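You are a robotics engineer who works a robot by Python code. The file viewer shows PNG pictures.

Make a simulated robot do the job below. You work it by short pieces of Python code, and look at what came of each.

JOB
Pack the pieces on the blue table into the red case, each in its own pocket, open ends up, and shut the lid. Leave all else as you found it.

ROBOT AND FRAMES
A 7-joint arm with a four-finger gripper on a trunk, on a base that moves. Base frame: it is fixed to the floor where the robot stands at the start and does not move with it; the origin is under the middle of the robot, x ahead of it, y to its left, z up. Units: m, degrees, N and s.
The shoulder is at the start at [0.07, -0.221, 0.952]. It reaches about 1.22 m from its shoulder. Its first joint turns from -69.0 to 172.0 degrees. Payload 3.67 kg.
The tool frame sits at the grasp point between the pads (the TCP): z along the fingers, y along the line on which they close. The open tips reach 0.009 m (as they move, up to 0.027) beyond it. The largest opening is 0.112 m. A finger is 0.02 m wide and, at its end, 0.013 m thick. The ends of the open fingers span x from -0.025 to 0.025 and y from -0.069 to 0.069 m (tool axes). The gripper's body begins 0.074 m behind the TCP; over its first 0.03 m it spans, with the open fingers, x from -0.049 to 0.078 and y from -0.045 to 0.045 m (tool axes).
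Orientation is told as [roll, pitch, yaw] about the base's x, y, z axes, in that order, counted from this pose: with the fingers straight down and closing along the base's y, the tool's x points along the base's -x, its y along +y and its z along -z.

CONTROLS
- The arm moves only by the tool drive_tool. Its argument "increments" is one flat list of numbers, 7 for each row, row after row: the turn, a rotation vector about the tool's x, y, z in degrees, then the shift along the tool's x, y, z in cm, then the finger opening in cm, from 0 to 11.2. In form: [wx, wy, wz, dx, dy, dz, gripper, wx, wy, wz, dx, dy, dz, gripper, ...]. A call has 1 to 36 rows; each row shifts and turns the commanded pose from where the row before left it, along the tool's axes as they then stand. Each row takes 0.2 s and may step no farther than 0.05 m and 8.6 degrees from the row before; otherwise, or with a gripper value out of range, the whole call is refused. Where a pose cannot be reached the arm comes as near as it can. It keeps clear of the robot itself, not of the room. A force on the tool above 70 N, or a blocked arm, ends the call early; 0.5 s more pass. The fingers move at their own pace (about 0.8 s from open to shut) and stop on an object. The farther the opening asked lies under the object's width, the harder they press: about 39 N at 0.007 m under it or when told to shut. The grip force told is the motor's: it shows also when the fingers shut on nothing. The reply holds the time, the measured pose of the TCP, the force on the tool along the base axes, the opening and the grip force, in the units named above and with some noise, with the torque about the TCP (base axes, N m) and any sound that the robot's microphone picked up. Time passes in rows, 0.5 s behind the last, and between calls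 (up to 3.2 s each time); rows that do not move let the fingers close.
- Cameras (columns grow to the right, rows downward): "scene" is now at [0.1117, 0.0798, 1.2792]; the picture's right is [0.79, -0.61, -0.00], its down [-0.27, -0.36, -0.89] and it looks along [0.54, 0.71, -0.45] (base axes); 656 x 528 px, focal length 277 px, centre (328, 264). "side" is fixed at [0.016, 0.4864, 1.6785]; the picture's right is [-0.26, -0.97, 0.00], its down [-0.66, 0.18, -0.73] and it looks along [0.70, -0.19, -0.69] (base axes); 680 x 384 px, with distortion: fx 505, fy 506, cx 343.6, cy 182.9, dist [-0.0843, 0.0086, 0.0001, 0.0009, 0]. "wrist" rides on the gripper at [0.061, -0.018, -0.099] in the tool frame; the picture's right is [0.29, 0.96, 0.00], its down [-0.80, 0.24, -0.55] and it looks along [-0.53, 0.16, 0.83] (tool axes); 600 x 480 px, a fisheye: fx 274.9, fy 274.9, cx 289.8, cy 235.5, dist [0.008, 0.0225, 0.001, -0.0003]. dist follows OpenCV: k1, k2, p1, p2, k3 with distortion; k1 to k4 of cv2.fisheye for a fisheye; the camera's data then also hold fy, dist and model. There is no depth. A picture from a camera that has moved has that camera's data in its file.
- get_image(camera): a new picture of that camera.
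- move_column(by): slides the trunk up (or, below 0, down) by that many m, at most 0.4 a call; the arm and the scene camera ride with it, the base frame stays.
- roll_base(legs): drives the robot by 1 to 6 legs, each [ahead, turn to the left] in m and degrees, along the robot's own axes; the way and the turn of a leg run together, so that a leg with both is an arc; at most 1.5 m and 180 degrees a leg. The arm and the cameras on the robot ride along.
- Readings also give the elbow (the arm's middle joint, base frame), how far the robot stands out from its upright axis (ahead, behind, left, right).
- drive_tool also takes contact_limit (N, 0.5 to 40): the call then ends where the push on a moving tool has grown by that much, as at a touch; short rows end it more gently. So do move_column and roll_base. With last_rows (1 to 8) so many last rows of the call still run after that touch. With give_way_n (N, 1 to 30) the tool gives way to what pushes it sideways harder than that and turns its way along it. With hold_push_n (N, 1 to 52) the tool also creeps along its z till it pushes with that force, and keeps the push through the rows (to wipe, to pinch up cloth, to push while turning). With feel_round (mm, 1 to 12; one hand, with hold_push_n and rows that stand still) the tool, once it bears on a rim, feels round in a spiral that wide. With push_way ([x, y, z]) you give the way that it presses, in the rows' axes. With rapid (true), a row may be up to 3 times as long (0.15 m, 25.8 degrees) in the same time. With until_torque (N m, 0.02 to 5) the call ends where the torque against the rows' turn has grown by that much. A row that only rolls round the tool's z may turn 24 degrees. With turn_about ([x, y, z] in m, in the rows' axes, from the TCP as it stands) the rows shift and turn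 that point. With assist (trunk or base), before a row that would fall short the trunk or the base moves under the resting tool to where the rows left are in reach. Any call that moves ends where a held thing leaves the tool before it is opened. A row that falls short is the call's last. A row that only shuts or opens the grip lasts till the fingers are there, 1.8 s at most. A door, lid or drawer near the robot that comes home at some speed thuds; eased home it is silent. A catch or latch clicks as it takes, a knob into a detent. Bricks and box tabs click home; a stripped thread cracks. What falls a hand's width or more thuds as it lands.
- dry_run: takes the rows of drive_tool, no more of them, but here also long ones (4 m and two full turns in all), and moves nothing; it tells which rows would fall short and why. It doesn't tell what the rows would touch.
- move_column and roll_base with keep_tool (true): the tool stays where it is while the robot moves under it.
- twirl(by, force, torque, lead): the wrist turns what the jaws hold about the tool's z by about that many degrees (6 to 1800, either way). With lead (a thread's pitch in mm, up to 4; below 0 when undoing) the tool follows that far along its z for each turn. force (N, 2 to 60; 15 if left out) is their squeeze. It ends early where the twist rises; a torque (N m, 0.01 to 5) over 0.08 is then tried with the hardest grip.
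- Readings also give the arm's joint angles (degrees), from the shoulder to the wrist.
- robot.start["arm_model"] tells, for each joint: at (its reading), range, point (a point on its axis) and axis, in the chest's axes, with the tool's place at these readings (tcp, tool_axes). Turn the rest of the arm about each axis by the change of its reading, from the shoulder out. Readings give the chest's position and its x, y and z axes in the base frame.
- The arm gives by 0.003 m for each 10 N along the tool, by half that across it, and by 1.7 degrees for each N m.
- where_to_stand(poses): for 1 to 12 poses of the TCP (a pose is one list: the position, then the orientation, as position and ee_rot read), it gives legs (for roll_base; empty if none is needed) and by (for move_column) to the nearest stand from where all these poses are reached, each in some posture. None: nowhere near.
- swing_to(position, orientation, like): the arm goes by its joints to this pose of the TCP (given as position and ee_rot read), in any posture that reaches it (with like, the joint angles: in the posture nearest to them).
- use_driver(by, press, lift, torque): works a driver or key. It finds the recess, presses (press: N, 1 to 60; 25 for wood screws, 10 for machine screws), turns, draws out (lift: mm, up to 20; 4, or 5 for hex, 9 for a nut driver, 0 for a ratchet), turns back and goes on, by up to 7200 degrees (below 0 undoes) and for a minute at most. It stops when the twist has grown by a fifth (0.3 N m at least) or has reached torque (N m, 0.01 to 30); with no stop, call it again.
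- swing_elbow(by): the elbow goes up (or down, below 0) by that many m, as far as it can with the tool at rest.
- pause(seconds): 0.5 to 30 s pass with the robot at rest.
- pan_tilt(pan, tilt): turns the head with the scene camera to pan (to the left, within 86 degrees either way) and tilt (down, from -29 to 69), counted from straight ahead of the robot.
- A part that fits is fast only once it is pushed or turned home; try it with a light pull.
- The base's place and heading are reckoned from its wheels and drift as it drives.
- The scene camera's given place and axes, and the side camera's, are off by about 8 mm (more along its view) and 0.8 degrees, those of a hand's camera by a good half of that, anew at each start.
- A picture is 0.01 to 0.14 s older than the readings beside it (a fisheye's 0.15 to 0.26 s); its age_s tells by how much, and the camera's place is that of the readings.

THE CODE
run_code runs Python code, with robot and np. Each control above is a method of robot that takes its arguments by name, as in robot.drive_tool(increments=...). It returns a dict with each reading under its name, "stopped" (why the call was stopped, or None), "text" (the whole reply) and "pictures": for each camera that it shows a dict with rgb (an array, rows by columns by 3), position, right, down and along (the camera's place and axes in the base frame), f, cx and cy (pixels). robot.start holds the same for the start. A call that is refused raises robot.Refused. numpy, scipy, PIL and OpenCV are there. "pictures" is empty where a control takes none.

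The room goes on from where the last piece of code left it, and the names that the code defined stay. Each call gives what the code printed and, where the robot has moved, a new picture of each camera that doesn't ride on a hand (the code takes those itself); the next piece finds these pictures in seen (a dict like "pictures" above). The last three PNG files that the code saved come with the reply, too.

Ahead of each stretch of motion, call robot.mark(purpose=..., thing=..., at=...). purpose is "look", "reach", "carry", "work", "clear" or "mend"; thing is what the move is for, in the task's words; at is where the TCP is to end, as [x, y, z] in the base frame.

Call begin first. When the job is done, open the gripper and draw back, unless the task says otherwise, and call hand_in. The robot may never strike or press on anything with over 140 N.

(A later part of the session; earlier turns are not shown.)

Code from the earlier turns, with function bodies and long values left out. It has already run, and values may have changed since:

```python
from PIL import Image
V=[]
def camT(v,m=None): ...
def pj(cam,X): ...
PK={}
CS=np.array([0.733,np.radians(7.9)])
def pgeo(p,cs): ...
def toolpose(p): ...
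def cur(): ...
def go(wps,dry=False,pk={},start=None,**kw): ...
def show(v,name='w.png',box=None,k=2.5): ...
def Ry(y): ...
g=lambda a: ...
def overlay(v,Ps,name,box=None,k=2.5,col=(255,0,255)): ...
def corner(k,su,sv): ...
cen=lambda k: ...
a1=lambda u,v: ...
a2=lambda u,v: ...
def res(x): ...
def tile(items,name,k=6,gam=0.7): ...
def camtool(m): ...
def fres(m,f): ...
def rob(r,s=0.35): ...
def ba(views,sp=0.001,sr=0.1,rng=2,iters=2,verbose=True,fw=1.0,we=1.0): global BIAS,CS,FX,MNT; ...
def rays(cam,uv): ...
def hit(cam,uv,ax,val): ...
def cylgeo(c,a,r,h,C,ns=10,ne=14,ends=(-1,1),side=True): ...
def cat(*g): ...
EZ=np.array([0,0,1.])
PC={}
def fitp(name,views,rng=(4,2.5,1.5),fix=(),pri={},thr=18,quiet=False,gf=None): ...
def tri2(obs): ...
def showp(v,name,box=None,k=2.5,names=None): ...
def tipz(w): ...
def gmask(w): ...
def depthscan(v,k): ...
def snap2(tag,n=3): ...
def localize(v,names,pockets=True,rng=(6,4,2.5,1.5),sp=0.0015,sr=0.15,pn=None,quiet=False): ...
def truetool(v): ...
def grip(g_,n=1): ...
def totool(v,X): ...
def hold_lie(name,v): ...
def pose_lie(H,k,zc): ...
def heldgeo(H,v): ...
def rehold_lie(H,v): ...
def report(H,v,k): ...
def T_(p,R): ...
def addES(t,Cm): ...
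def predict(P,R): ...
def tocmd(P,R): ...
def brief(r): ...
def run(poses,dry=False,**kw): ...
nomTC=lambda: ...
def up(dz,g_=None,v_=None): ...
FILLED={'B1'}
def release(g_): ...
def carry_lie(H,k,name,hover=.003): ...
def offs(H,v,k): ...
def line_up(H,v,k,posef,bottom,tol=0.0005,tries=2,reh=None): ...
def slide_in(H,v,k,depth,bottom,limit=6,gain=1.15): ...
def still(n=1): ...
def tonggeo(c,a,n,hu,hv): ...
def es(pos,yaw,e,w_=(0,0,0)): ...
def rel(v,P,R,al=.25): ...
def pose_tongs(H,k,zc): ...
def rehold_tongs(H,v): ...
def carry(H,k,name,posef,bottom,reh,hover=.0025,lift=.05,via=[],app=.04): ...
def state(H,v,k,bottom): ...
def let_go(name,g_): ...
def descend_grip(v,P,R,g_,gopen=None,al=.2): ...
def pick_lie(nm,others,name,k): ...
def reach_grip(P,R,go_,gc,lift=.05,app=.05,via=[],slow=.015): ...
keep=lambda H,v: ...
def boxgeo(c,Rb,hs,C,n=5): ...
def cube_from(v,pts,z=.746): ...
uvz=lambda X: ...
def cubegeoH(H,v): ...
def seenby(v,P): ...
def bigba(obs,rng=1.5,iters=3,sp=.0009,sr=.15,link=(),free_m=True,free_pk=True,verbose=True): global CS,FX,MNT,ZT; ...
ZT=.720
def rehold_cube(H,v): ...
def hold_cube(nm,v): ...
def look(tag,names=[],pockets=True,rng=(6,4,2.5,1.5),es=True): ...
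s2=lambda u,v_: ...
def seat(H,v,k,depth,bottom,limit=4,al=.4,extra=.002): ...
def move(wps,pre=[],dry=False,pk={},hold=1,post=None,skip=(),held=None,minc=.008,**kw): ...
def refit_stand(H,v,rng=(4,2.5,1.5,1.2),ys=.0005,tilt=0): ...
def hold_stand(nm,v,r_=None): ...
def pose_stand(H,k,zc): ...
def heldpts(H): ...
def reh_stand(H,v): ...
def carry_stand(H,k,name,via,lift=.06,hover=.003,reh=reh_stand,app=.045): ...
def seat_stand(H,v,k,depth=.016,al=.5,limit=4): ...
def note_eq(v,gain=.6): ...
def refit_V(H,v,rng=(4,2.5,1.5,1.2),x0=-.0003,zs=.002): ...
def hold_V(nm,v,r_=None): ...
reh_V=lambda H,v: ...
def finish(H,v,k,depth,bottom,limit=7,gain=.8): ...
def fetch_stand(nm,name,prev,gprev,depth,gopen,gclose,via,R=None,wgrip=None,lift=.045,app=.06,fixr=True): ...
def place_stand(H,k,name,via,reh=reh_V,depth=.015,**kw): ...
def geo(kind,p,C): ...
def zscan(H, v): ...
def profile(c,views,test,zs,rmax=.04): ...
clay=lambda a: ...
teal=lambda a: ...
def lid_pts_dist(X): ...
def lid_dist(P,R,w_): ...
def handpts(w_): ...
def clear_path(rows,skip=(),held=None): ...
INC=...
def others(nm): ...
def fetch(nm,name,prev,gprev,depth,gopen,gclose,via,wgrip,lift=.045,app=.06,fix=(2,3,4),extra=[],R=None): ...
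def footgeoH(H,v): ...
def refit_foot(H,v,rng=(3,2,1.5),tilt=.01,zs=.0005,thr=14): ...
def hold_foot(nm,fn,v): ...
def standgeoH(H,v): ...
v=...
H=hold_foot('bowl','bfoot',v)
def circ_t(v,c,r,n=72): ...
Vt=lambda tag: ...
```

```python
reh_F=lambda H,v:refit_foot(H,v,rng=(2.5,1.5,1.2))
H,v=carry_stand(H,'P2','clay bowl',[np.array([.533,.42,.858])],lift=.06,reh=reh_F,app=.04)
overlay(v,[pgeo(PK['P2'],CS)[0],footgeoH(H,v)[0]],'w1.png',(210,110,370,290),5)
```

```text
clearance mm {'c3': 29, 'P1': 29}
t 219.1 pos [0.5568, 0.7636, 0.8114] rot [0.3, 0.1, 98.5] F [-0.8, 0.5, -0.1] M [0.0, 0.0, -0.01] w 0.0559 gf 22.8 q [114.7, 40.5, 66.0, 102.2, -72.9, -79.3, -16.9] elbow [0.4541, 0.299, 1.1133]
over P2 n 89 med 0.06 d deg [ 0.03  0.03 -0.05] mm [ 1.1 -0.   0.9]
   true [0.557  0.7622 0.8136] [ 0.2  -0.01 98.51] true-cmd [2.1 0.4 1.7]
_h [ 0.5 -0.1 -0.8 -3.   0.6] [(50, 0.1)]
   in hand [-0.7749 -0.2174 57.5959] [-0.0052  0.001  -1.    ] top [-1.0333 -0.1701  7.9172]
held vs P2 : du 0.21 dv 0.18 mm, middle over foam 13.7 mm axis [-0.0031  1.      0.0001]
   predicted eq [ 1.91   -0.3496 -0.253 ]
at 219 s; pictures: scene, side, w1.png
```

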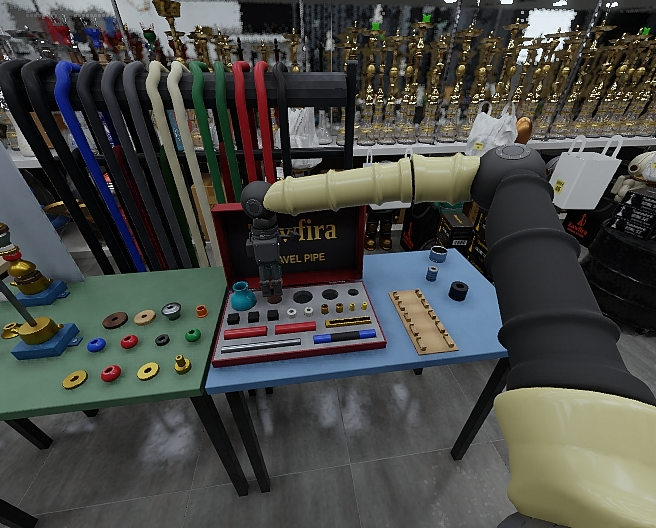

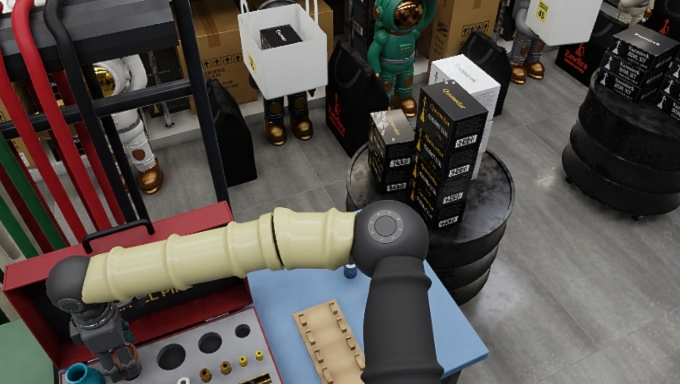

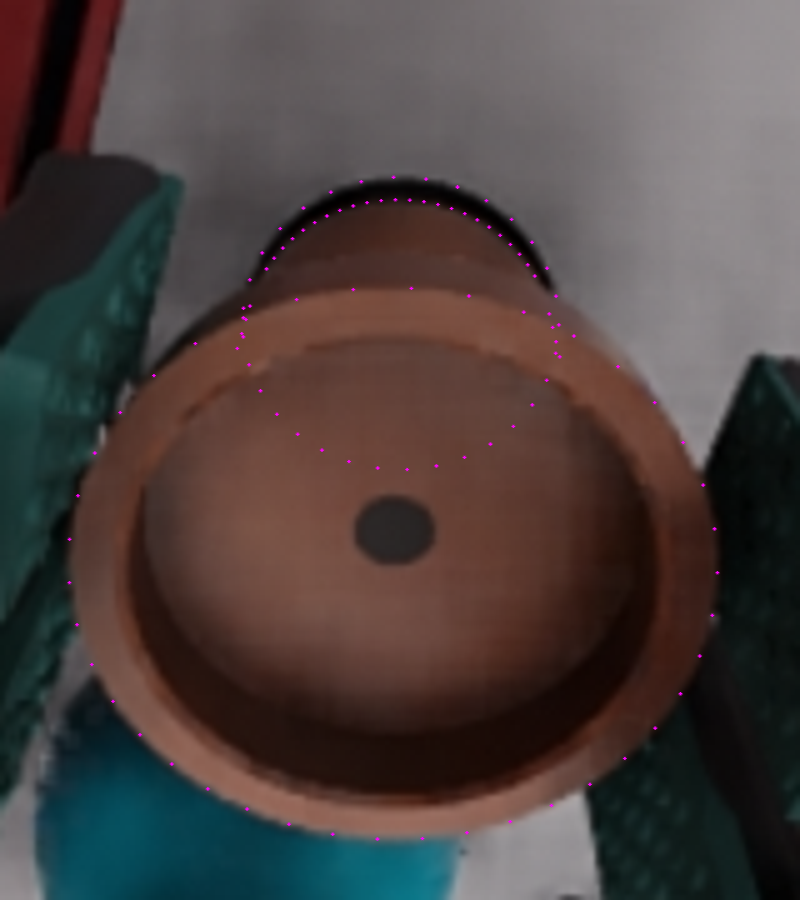

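```python
v,dep=seat_stand(H,v,'P2',depth=.016,al=.7,limit=5)
overlay(v,[pgeo(PK['P2'],CS)[0],footgeoH(H,v)[0]],'w2.png',(210,110,370,290),5)
```

```text
correction [-0.13  0.03 -0.  ]
t 221.5 pos [0.5562, 0.7623, 0.7937] rot [0.2, 0.1, 98.5] F [0.4, 0.5, -0.8] M [-0.02, 0.0, 0.01] w 0.0559 gf 22.6 q [113.7, 40.4, 65.4, 102.6, -74.0, -78.0, -16.5] elbow [0.4554, 0.3024, 1.1022]
   >> stopped in row 9: the force on the tool changed by as much as was asked; the commanded pose now lies on the row's line, as far along as the tool got
in P2 n 71 med 0.05 d deg [0.06 0.   0.02] mm [-0.4 -0.9 -0.3]
   true [0.556  0.7623 0.7928] [ 0.18 -0.04 98.45] true-cmd [ 1.2  0.5 -0.3]
held vs P2 : du -0.74 dv 0.45 mm, middle over foam -7.0 mm axis [-0.0021  1.      0.0007]
   depth in pocket 15.0 mm, tips over foam 25.3 mm
at 221 s; pictures: scene, side, w2.png
```

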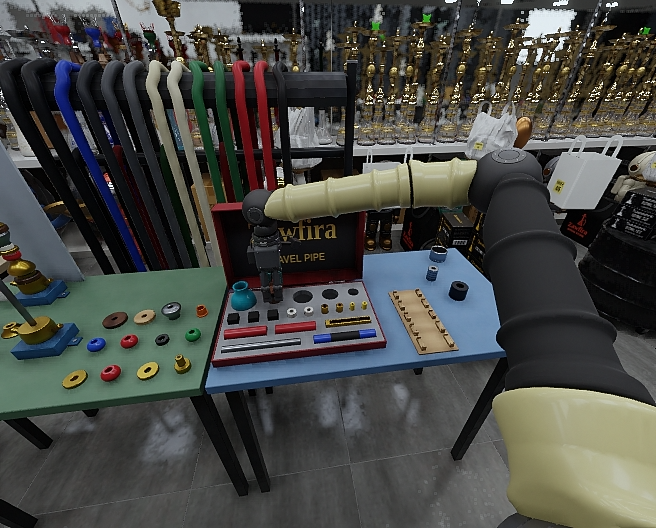

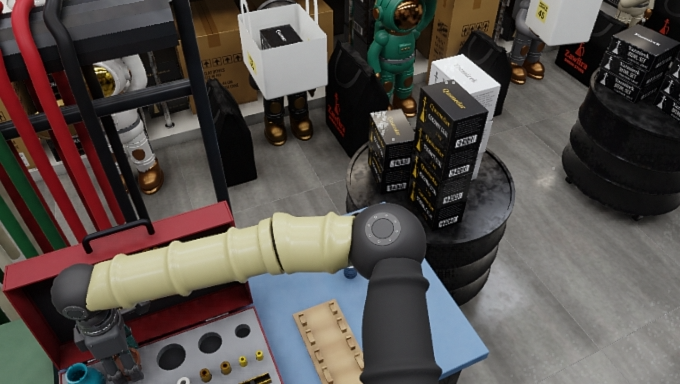

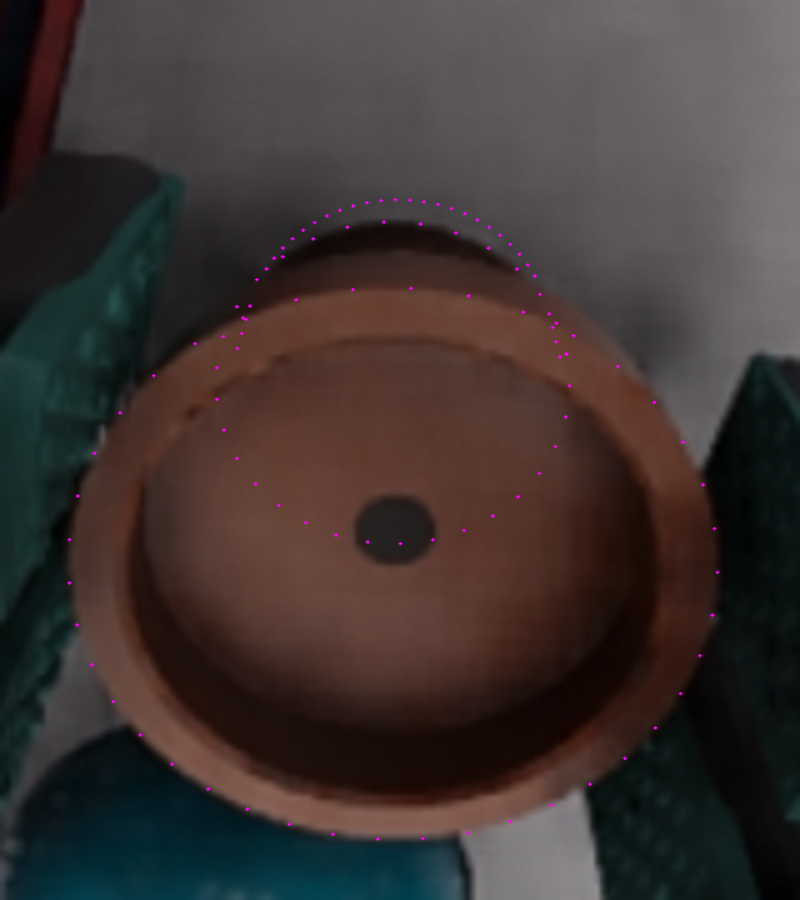

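```python
note_eq(v); FILLED.add('P2')
v=fetch('cup','steel cup','clay bowl',.068,.013,.072,.0475,[np.array([.572,.50,.85]),np.array([.66,.33,.848])],.053,lift=.04,app=.05,fix=(2,3,4))
INC['P2']=np.r_[PK['P2'][:2],.786,.03]
H=hold_V('cup',v)
overlay(v,[standgeoH(H,v)[0]],'w1.png',(200,100,420,320),4)
overlay(Vt('at cup'),[geo('stand',PC['cup'][1],camT(Vt('at cup'))[1])[0]],'w2.png',(200,100,420,320),4)
```

```text
clearance mm {'lid': 21}
23 rows: every row is in reach
t 222.0 pos [0.5576, 0.7624, 0.7929] rot [0.3, 0.0, 98.5] F [0.1, -0.2, 0.3] M [0.02, 0.0, -0.02] w 0.068 gf 0.0 q [113.7, 40.4, 65.4, 102.7, -73.9, -78.0, -16.4] elbow [0.4571, 0.3003, 1.1051]
   >> mean force: [-0.04, -0.17, -0.49]
   clearance mm {'lid': 21}
t 227.4 pos [0.8085, 0.2182, 0.768] rot [-0.1, 0.0, 98.6] F [-1.0, -0.5, -0.2] M [0.0, -0.03, 0.0] w 0.0724 gf 0.0 q [116.6, 69.9, 56.5, 70.9, -79.1, -85.0, -75.2] elbow [0.3511, 0.0663, 1.0283]
   lean 0.0052
at cup n 77 med 0.55 d deg [-0.05  0.05 -0.07] mm [-0.6  1.9  1. ]
cup [807.1 221.8 754.4  27.2 718.5] [(35, 0.52)]
   true [0.8079 0.2207 0.7683] true-cmd [-0.8 -1.1  2.1] piece off the middle mm [-0.7694  1.141   0.    ] dz 1.272432097756404
t 228.9 pos [0.8076, 0.2213, 0.771] rot [-0.1, -0.1, 98.6] F [0.5, -0.2, -1.5] M [0.0, -0.02, 0.0] w 0.0552 gf 38.2 q [117.1, 69.9, 56.5, 71.6, -79.3, -85.4, -74.5] elbow [0.3499, 0.0672, 1.0287]
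held cup n 46 med 0.35 d deg [0.01 0.08 0.01] mm [-1.3  0.5 -1.6]
   true [0.8064 0.222  0.7699] [-0.1772 -0.1783 98.5094]
by height 34.772992278125194
_h [-0.3 -0.1 31.5] [(12, 0.31)]
at 229 s; pictures: scene, side, w1.png, w2.png
```

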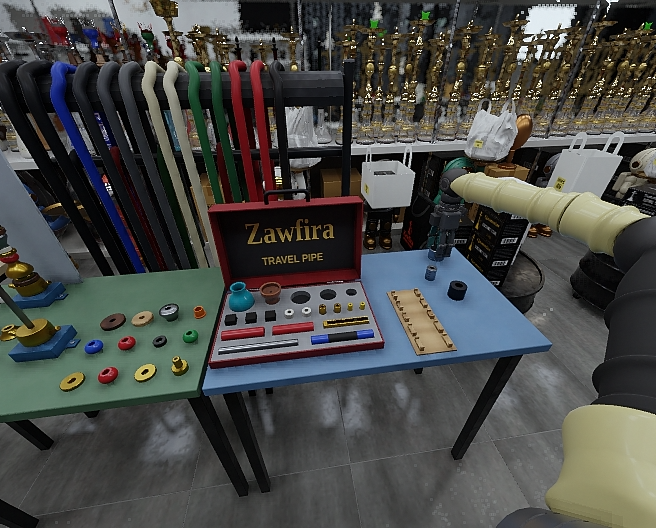

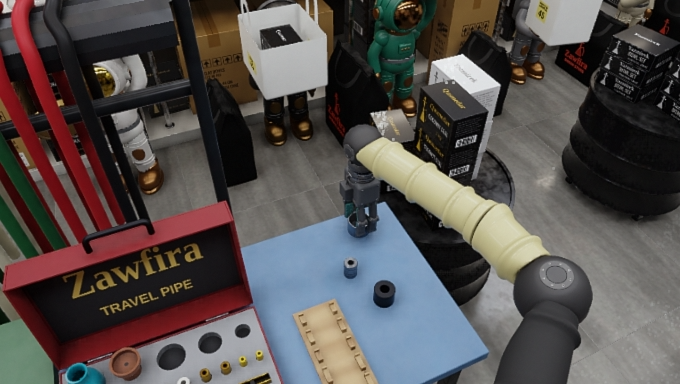

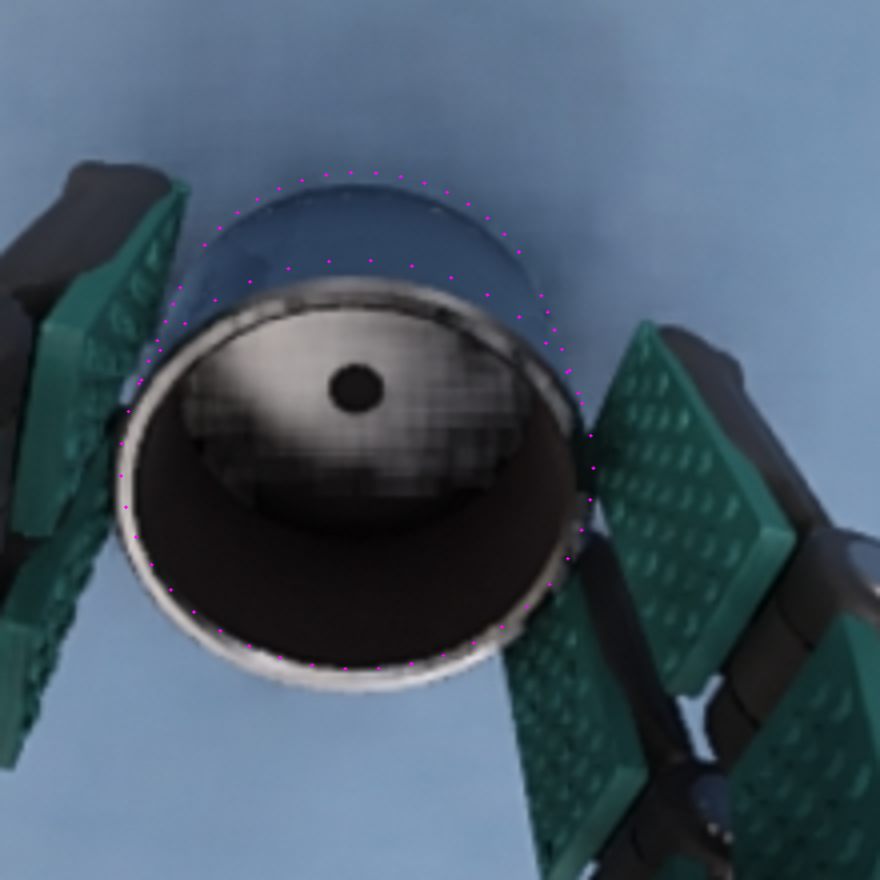

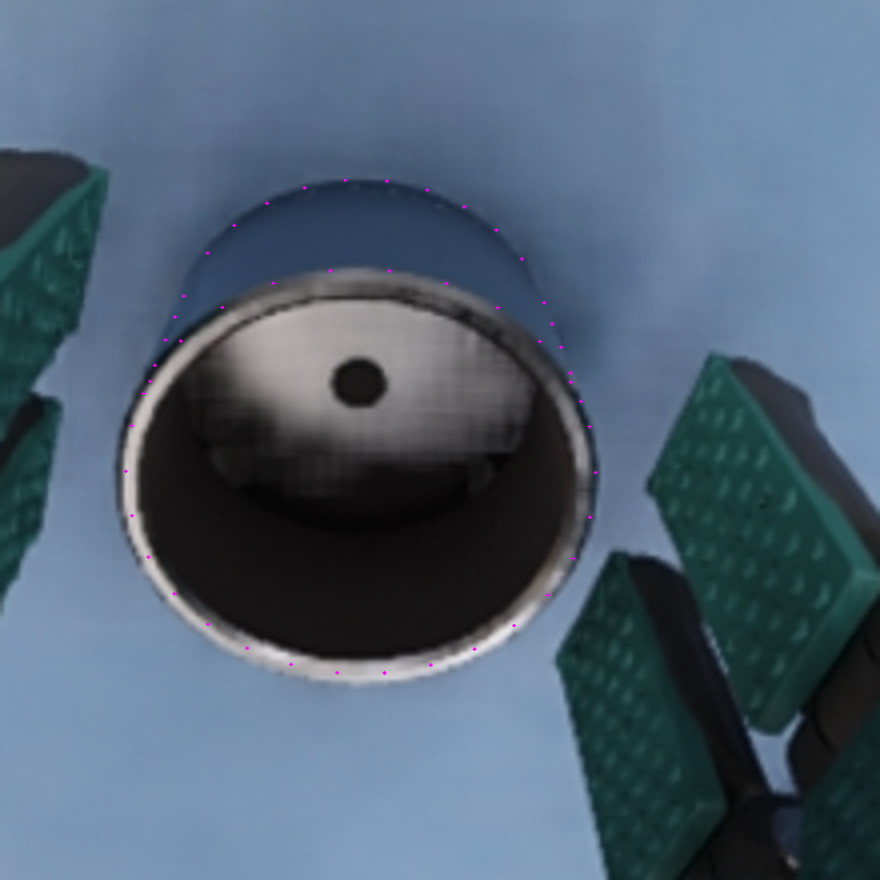

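```python
va=Vt('at cup'); vh=Vt('held cup')
pt,R=truetool(va); p0=PC['cup'][1]
Ha=dict(name='cup',c=totool(va,np.r_[p0[:2],ZT+.008]),n=EZ@R,a=np.array([-1.,0,0]),r=.0275,h=.008,top=.7544-ZT-.008,rt=.0287)
def mk2(p,H0): return dict(H0,c=H0['c']+np.r_[p[:2],0],r=p[2],top=p[3],rt=p[4])
PC['_h']=('x',np.r_[0,0,.0275,Ha['top'],.0287]); p=fitp('_h',[va],rng=(2.5,1.5,1.2),thr=8,gf=lambda p,C:footgeoH(mk2(p,Ha),va)); Ha=mk2(p,Ha); print(Ha)
overlay(va,[footgeoH(Ha,va)[0]],'w2.png',(215,130,365,280),6)
H=dict(Ha,c=np.array([-.002,-.0001,Ha['c'][2]+.0003]),n=np.array([0,0,-1.])); H=refit_foot(H,vh,rng=(3,2,1.5,1.2),thr=8,zs=.001)
overlay(vh,[footgeoH(H,vh)[0]],'w1.png',(215,130,365,280),6)
```

```text
_h [-0.8 -0.2 27.9 27.9 28. ] [(68, 0.15)]
{'name': 'cup', 'c': array([-0.002 ,  0.0005,  0.0418]), 'n': array([-0.0007, -0.0011, -1.    ]), 'a': array([-1.,  0.,  0.]), 'r': np.float64(0.027939006680068233), 'h': 0.008, 'top': np.float64(0.0278594023964339), 'rt': np.float64(0.027973310946155492)}
_h [-1.1  0.5  1.3 -9.3  5.1] [(47, 0.16)]
   in hand [-3.1069  0.4188 43.3203] [-0.0093  0.0051 -0.9999] top [-3.365   0.5604 15.4625]
at 229 s; pictures: w2.png, w1.png
```

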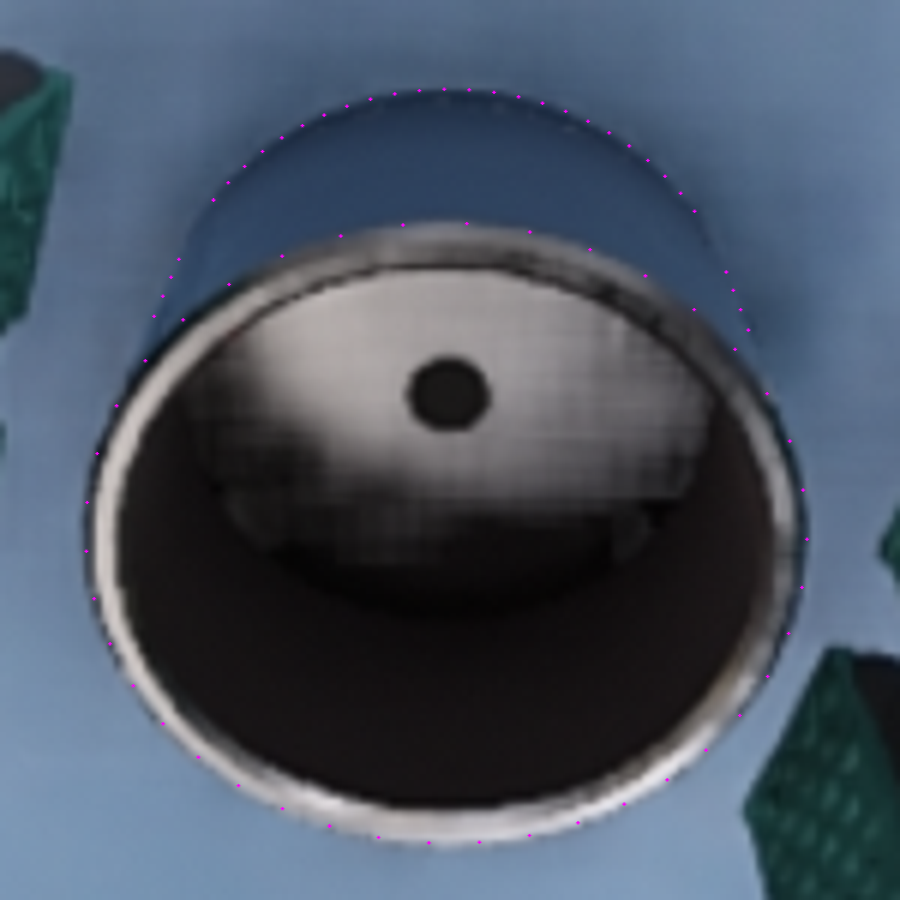

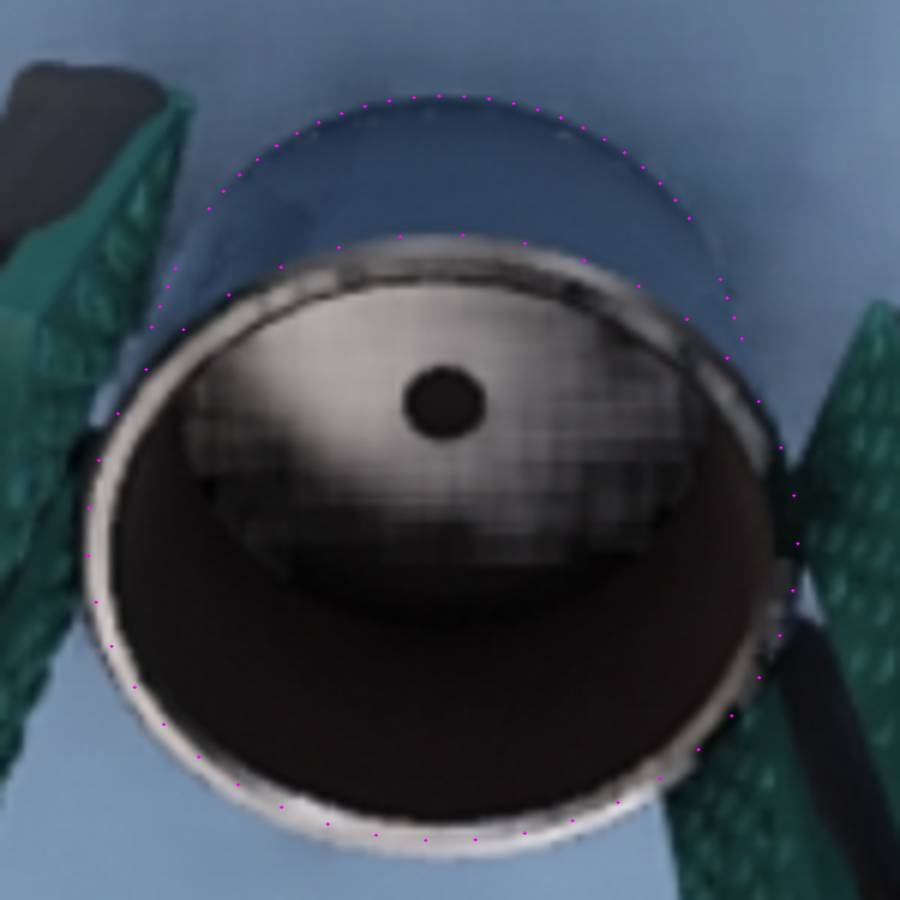

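```python
H=dict(Ha,c=np.array([-.0023,.0002,Ha['c'][2]-.0012]),n=np.array([0,0,-1.])); H=refit_foot(H,vh,rng=(1.8,1.5,1.2,1.0),thr=8,zs=.002,tilt=.006)
overlay(vh,[footgeoH(H,vh)[0]],'w1.png',(215,130,365,280),6)
```

```text
_h [-0.1 -0.1 -0.1 -2.8  1. ] [(51, 0.11)]
   in hand [-2.4253  0.0928 40.4183] [-0.0028  0.001  -1.    ] top [-2.5022  0.1209 12.5591]
at 229 s; pictures: w1.png
```

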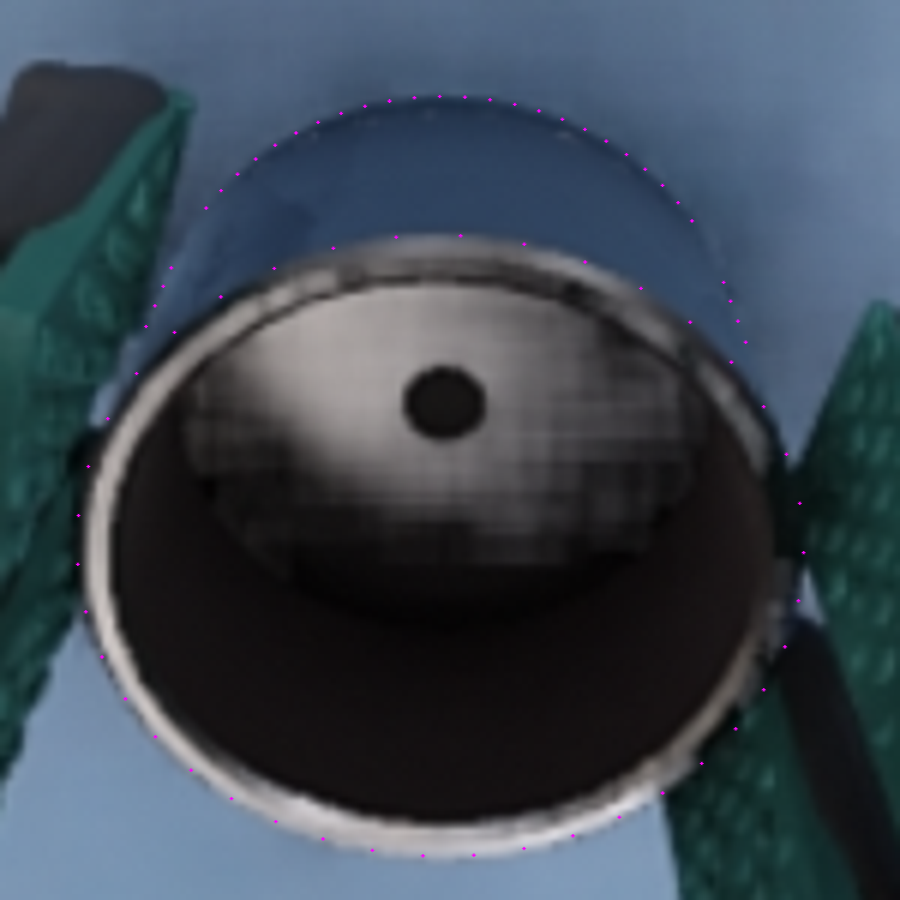

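```python
reh_F=lambda H,v:refit_foot(H,v,rng=(1.8,1.5,1.2),thr=8,zs=.001,tilt=.006)
H,v=carry_stand(H,'P3','steel cup',[np.array([.66,.335,.84]),np.array([.578,.50,.84])],lift=.06,reh=reh_F,app=.035)
overlay(v,[pgeo(PK['P3'],CS)[0],footgeoH(H,v)[0]],'w1.png',(210,120,370,290),5)
```

```text
clearance mm {'lid': 19, 'diff': 25, 's1': 24, 's2': 23, 'P2': 23}
t 233.9 pos [0.5684, 0.6829, 0.7951] rot [-0.1, -0.1, 98.6] F [0.6, 0.3, -0.6] M [0.01, 0.06, 0.01] w 0.0552 gf 38.3 q [116.3, 48.7, 62.9, 106.8, -75.4, -78.8, -20.5] elbow [0.4325, 0.2249, 1.0997]
over P3 n 75 med 0.05 d deg [-0.05  0.13  0.03] mm [-0.8  1.3  0.7]
   true [0.5677 0.683  0.7961] [-0.08 -0.16 98.51] true-cmd [0.4 1.  2.2]
_h [ 0.3 -0.1 -0.5 -3.3  2.6] [(50, 0.12)]
   in hand [-2.1661 -0.0246 39.9404] [-0.0061  0.0037 -1.    ] top [-2.3353  0.0772 12.0817]
held vs P3 : du -0.55 dv 0.76 mm, middle over foam 13.9 mm axis [-0.0031  1.      0.0028]
   predicted eq [ 1.2437  0.1392 -0.2062]
at 234 s; pictures: scene, side, w1.png
```

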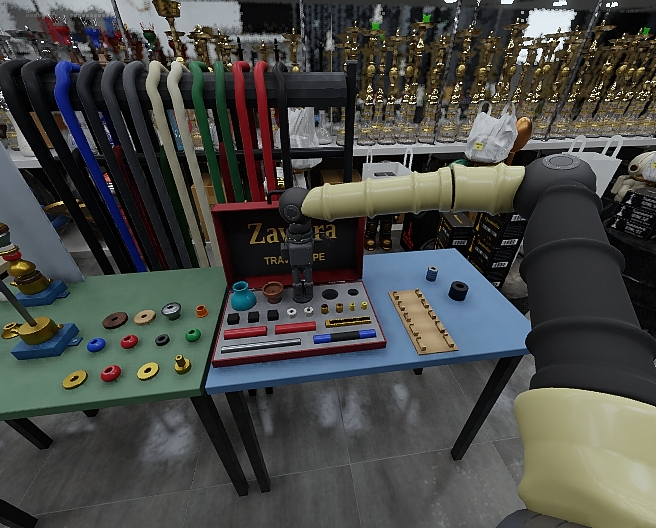

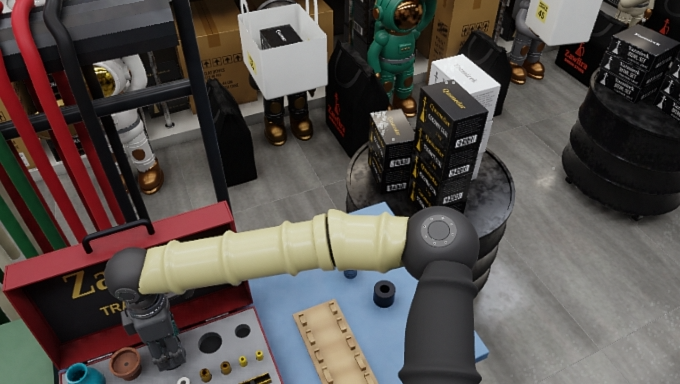

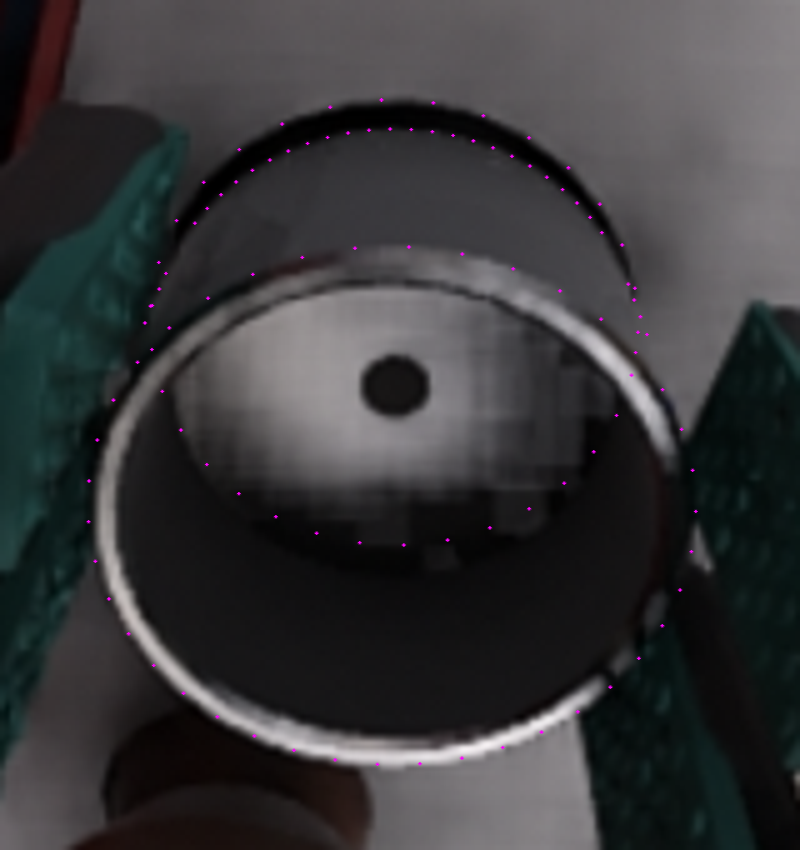

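```python
v,dep=seat_stand(H,v,'P3',depth=.016,al=.6,limit=5)
overlay(v,[pgeo(PK['P3'],CS)[0],footgeoH(H,v)[0]],'w2.png',(210,120,370,290),5)
```

```text
correction [ 0.29 -0.31 -0.  ]
t 236.7 pos [0.5703, 0.6812, 0.7754] rot [0.0, -0.1, 98.6] F [-0.4, 2.0, 0.8] M [-0.01, 0.03, -0.04] w 0.0552 gf 38.4 q [115.5, 48.6, 61.7, 106.9, -76.2, -77.1, -20.5] elbow [0.4368, 0.2282, 1.0927]
   >> stopped in row 10: the force on the tool changed by as much as was asked; the commanded pose now lies on the row's line, as far along as the tool got
in P3 n 63 med 0.07 d deg [-0.13  0.11 -0.02] mm [ 0.1 -0.1  0.9]
   true [0.5689 0.681  0.7756] [-0.12 -0.35 98.49] true-cmd [ 1.3 -0.7 -0.2]
held vs P3 : du 0.38 dv -1.29 mm, middle over foam -6.6 mm axis [-0.0027  1.      0.0062]
   depth in pocket 14.6 mm, tips over foam 8.0 mm
at 237 s; pictures: scene, side, w2.png
```

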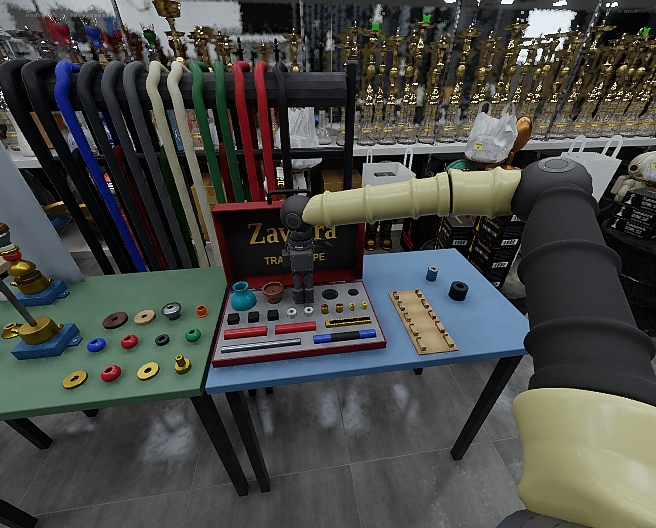

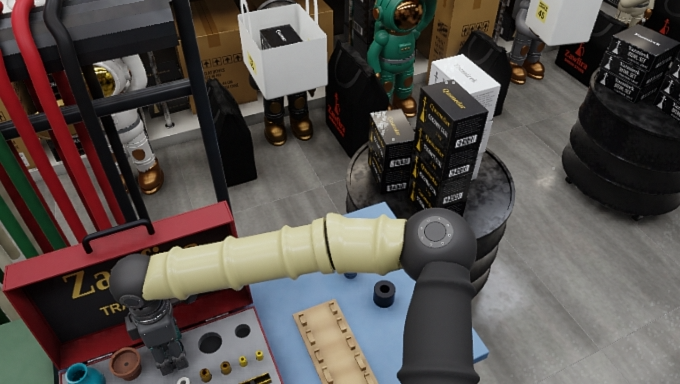

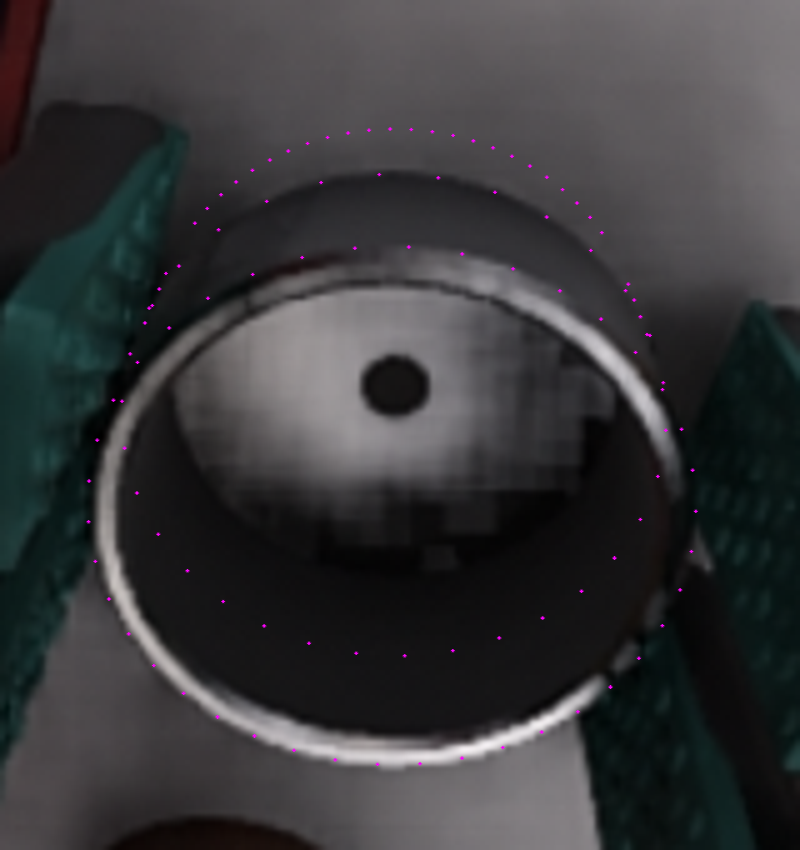

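```python
note_eq(v); FILLED.add('P3')
print([x.get('tag') for x in V][-16:])
ims=[]
for tag in ['at vase','at bowl','at cup']:
    vv=Vt(tag)
    for nm in ['ring','diff']:
        P=geo('stand',PC[nm][1],camT(vv)[1])[0]; uv=pj(camT(vv),P); c=uv.mean(0).astype(int)
        overlay(vv,[P],'t.png',(c[0]-40,c[1]-40,c[0]+40,c[1]+40),5); ims.append(np.array(Image.open('t.png')))
Image.fromarray(np.vstack([np.hstack(ims[0::2]),np.hstack(ims[1::2])])).save('t.png')
```

```text
['held ys2', 'over s6', 'in s6', 'at vase', 'held vase', 'held vase b', 'over P1', 'in P1', 'at bowl', 'held bowl', 'over P2', 'in P2', 'at cup', 'held cup', 'over P3', 'in P3']
at 237 s; pictures: t.png
```

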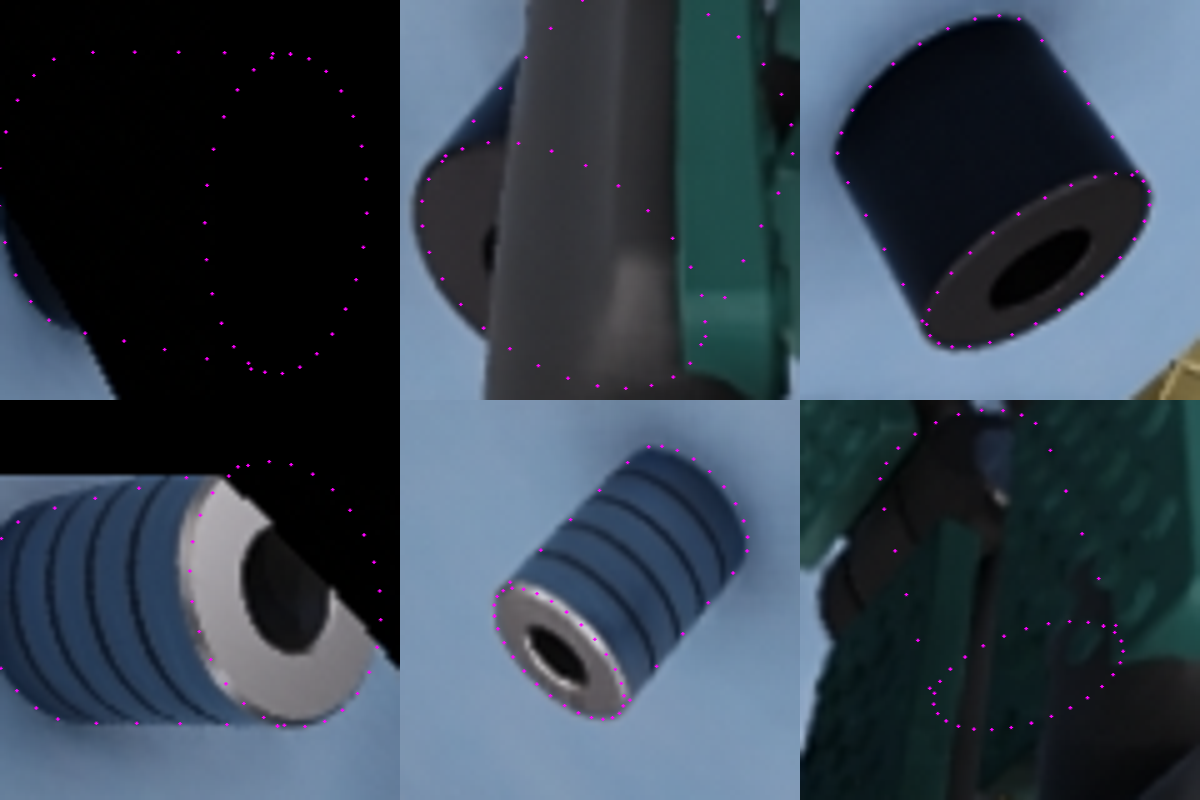

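```python
PC['ring'][1][3]=.0233; fitp('ring',[Vt('at cup'),Vt('held bowl')],rng=(2,1.5),fix=(3,4),thr=10)
PC['diff'][1][3]=.0153; fitp('diff',[Vt('at bowl'),Vt('held bowl'),Vt('at vase')],rng=(2,1.5),fix=(3,4),thr=10)
v=fetch('ring','black ring','steel cup',.066,.015,.062,.0405,[np.array([.578,.56,.828]),np.array([.592,.36,.826])],.045,lift=.035,app=.045,fix=(2,3,4))
INC['P3']=np.r_[PK['P3'][:2],.763,.029]
va=Vt('at ring'); pt,R=truetool(va); p0=PC['ring'][1]
Ha=dict(name='ring',c=totool(va,np.r_[p0[:2],ZT+.008]),n=EZ@R,a=np.array([-1.,0,0]),r=.0233,h=.008,top=p0[2]-ZT-.008,rt=.0233)
PC['_h']=('x',np.r_[0,0,.0233,Ha['top'],.0233]); p=fitp('_h',[va],rng=(2.5,1.5,1.2),thr=8,gf=lambda p,C:footgeoH(mk2(p,Ha),va),pri={3:(Ha['top'],.0005)}); Ha=mk2(p,Ha); print(Ha)
overlay(va,[footgeoH(Ha,va)[0]],'w2.png',(215,130,365,280),6)
H=dict(Ha,c=np.array([np.clip(Ha['c'][0],-.001,.001)*.5-.0005,0,Ha['c'][2]-.001]),n=np.array([0,0,-1.])); H=refit_foot(H,v,rng=(3,2,1.5,1.2),thr=8,zs=.002,tilt=.006)
overlay(v,[footgeoH(H,v)[0]],'w1.png',(215,130,365,280),6)
```

```text
ring [600.  229.9 756.9  23.3 718.9] [(42, 0.22), (18, 0.14)]
diff [686.1 280.7 759.4  15.3 718.4] [(48, 0.39), (48, 0.44), (30, 0.54)]
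   clearance mm {'lid': 20, 's1': 21, 's2': 20, 's3': 27}
18 rows: every row is in reach
t 237.2 pos [0.5707, 0.6808, 0.775] rot [0.1, -0.2, 98.0] F [-0.1, 0.9, -1.2] M [-0.02, 0.0, 0.02] w 0.0656 gf 0.0 q [115.5, 48.7, 61.6, 106.9, -76.2, -77.0, -20.1] elbow [0.435, 0.2287, 1.0956]
   >> mean force: [-0.23, 0.35, 0.32]
   clearance mm {'lid': 20, 's1': 21, 's2': 20, 's3': 27}
t 241.3 pos [0.5992, 0.2306, 0.7702] rot [-0.1, 0.1, 98.4] F [1.0, 0.4, 0.7] M [0.0, 0.03, 0.01] w 0.0624 gf 0.0 q [130.2, 92.8, 55.4, 106.9, -90.2, -96.0, -58.4] elbow [0.2112, -0.049, 0.9413]
   lean 0.0006
at ring n 72 med 0.20 d deg [0.   0.05 0.15] mm [0.5 1.  0.2]
ring [600.  229.9 756.9  23.3 718.9] [(45, 0.23)]
   true [0.5985 0.2325 0.7701] true-cmd [-1.3  2.7  2.1] piece off the middle mm [ 1.5149 -2.6635  0.    ] dz 1.6737882818460559
t 242.6 pos [0.5994, 0.2281, 0.7689] rot [0.0, -0.2, 98.4] F [-0.1, 0.3, -1.3] M [-0.03, 0.03, 0.01] w 0.0457 gf 22.4 q [130.4, 92.8, 55.7, 107.3, -90.1, -96.4, -58.0] elbow [0.2106, -0.0487, 0.9443]
held ring n 38 med 0.25 d deg [ 0.06 -0.03 -0.  ] mm [-0.1  0.1 -1. ]
   true [0.5999 0.2286 0.7688] [ 0.0942 -0.1911 98.4137]
_h [ 0.  -0.  23.2 30.4 23.4] [(72, 0.11)]
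{'name': 'ring', 'c': array([ 0.0028, -0.0011,  0.0435]), 'n': array([ 0.0009,  0.0003, -1.    ]), 'a': array([-1.,  0.,  0.]), 'r': np.float64(0.02321954259839209), 'h': 0.008, 'top': np.float64(0.03041534586731978), 'rt': np.float64(0.02340336295311167)}
_h [-1.7  0.2 -2.1 -1.5  2.1] [(51, 0.11)]
   in hand [-1.6783  0.2282 40.4349] [-0.0015  0.0021 -1.    ] top [-1.7251  0.2918 10.0197]
at 243 s; pictures: scene, side, w2.png, w1.png
```

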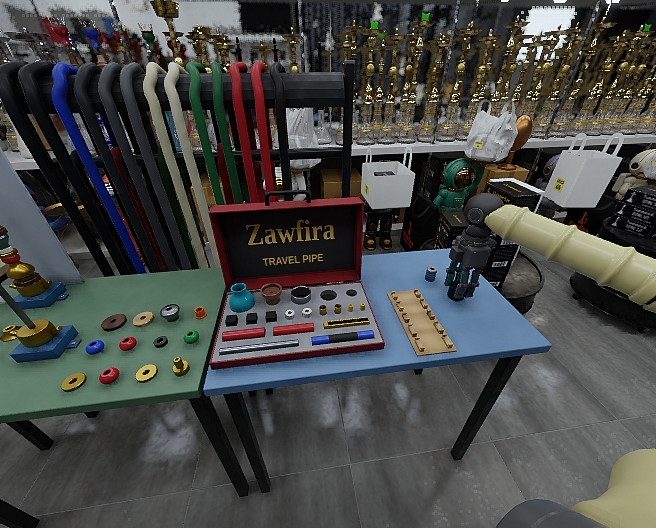

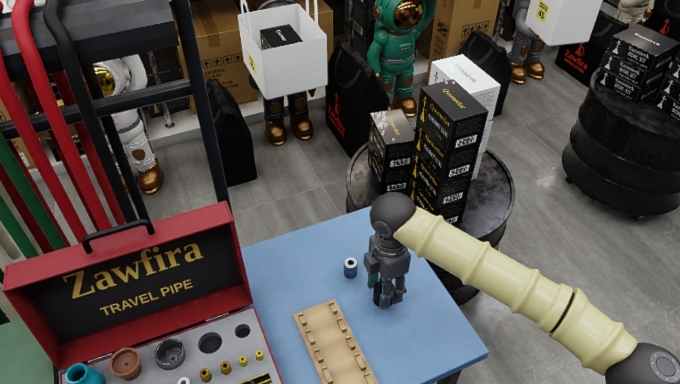

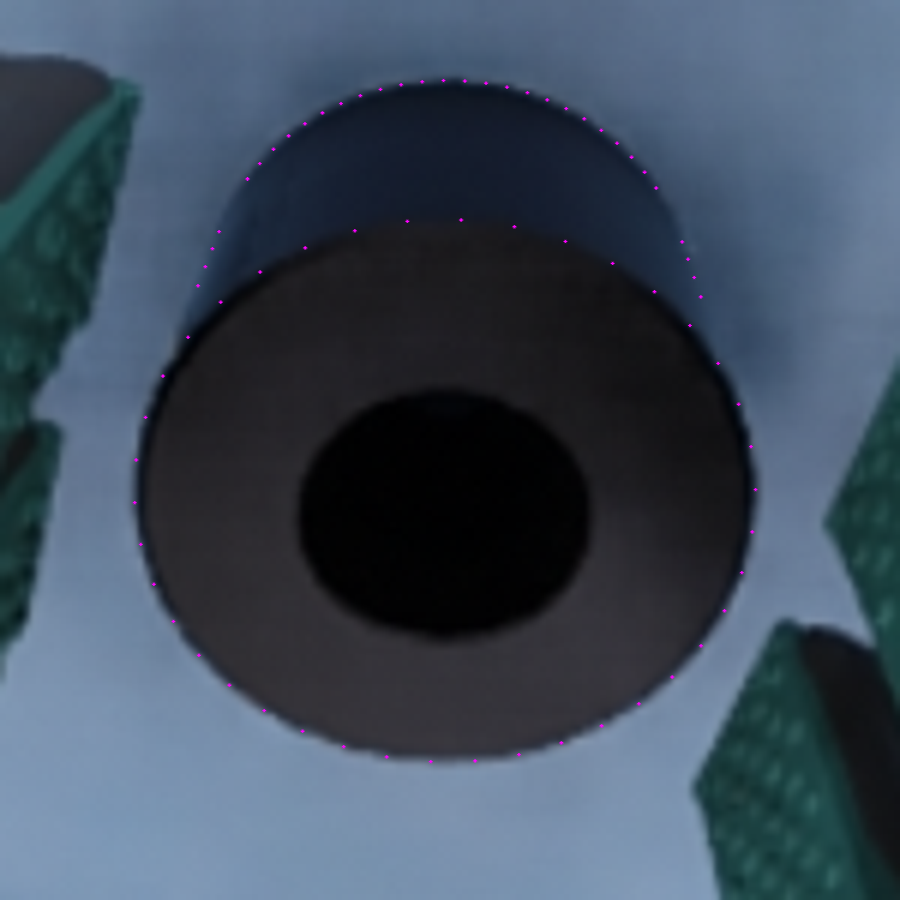

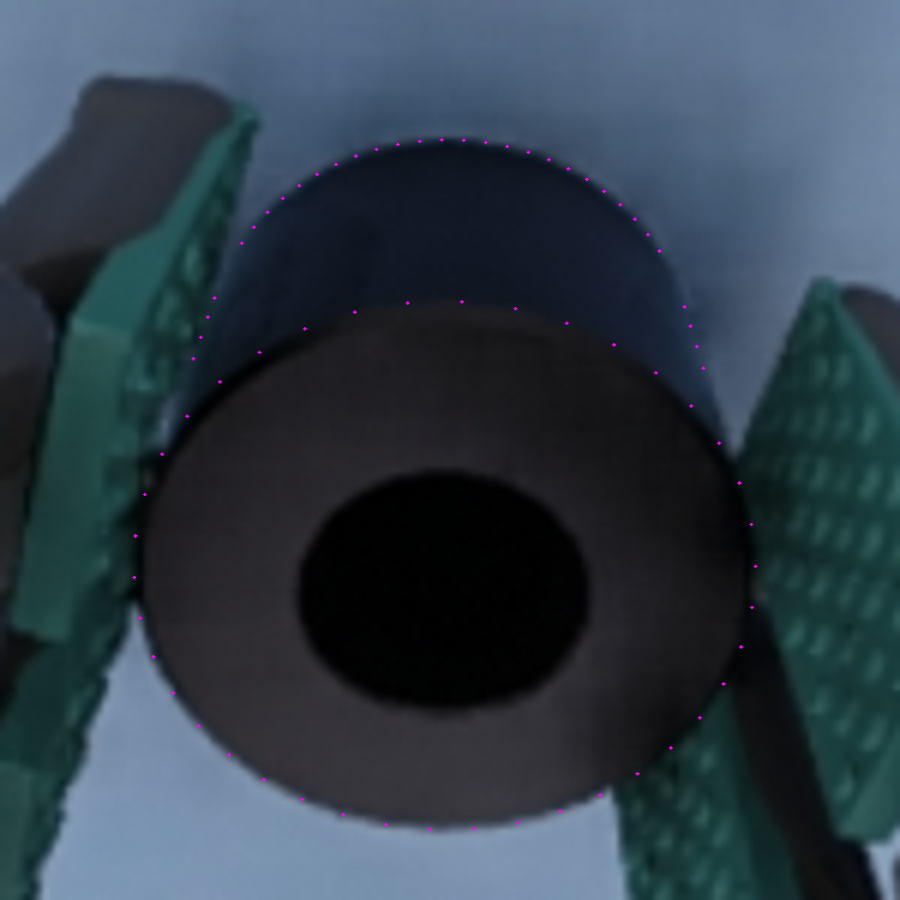

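```python
H,v=carry_stand(H,'P4','black ring',[np.array([.592,.40,.828])],lift=.05,reh=reh_F,app=.032)
overlay(v,[pgeo(PK['P4'],CS)[0],footgeoH(H,v)[0]],'w1.png',(210,120,370,290),5)
d,h=offs(H,v,'P4'); assert np.linalg.norm(d)<.003
v,dep=seat_stand(H,v,'P4',depth=.016,al=.7,limit=5)
overlay(v,[pgeo(PK['P4'],CS)[0],footgeoH(H,v)[0]],'w2.png',(210,120,370,290),5)
```

```text
clearance mm {'lid': 21, 's3': 27, 'P3': 28}
t 246.9 pos [0.5803, 0.603, 0.7955] rot [0.2, -0.1, 98.0] F [-0.2, 0.3, -0.9] M [-0.01, 0.01, -0.02] w 0.0457 gf 23.1 q [118.9, 56.3, 60.2, 108.9, -76.6, -80.5, -25.3] elbow [0.4055, 0.1636, 1.0886]
over P4 n 99 med 0.06 d deg [ 0.06 -0.04 -0.02] mm [-0.6 -0.6  0.5]
   true [0.5806 0.6045 0.795 ] [ 0.12 -0.02 97.91] true-cmd [ 1.6 -0.8  1.1]
_h [ 0.2 -0.1 -0.3 -3.1  0.2] [(29, 0.17)]
   in hand [-1.4534  0.1461 40.1262] [-0.0046  0.0023 -1.    ] top [-1.5948  0.2161  9.7112]
held vs P4 : du 0.53 dv -0.62 mm, middle over foam 12.6 mm axis [0.0074 1.     0.0003]
   predicted eq [ 1.0781 -0.5448 -0.1295]
   correction [-0.47  0.45 -0.  ]
t 249.2 pos [0.5797, 0.6048, 0.7746] rot [0.2, -0.1, 98.0] F [-0.3, -0.1, -0.7] M [-0.01, 0.01, 0.03] w 0.0451 gf 22.3 q [118.2, 56.2, 59.1, 109.3, -77.5, -78.8, -24.9] elbow [0.4074, 0.163, 1.0814]
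   >> stopped in row 9: the force on the tool changed by as much as was asked; the commanded pose now lies on the row's line, as far along as the tool got
in P4 n 95 med 0.08 d deg [-0.    0.08  0.12] mm [-1.4 -0.1 -0.2]
   true [0.5798 0.605  0.7753] [ 0.07  0.02 97.93] true-cmd [ 1.2 -0.8 -0.1]
held vs P4 : du -0.14 dv -0.04 mm, middle over foam -7.1 mm axis [ 0.007   1.     -0.0003]
   depth in pocket 15.1 mm, tips over foam 6.6 mm
at 249 s; pictures: scene, side, w1.png, w2.png
```

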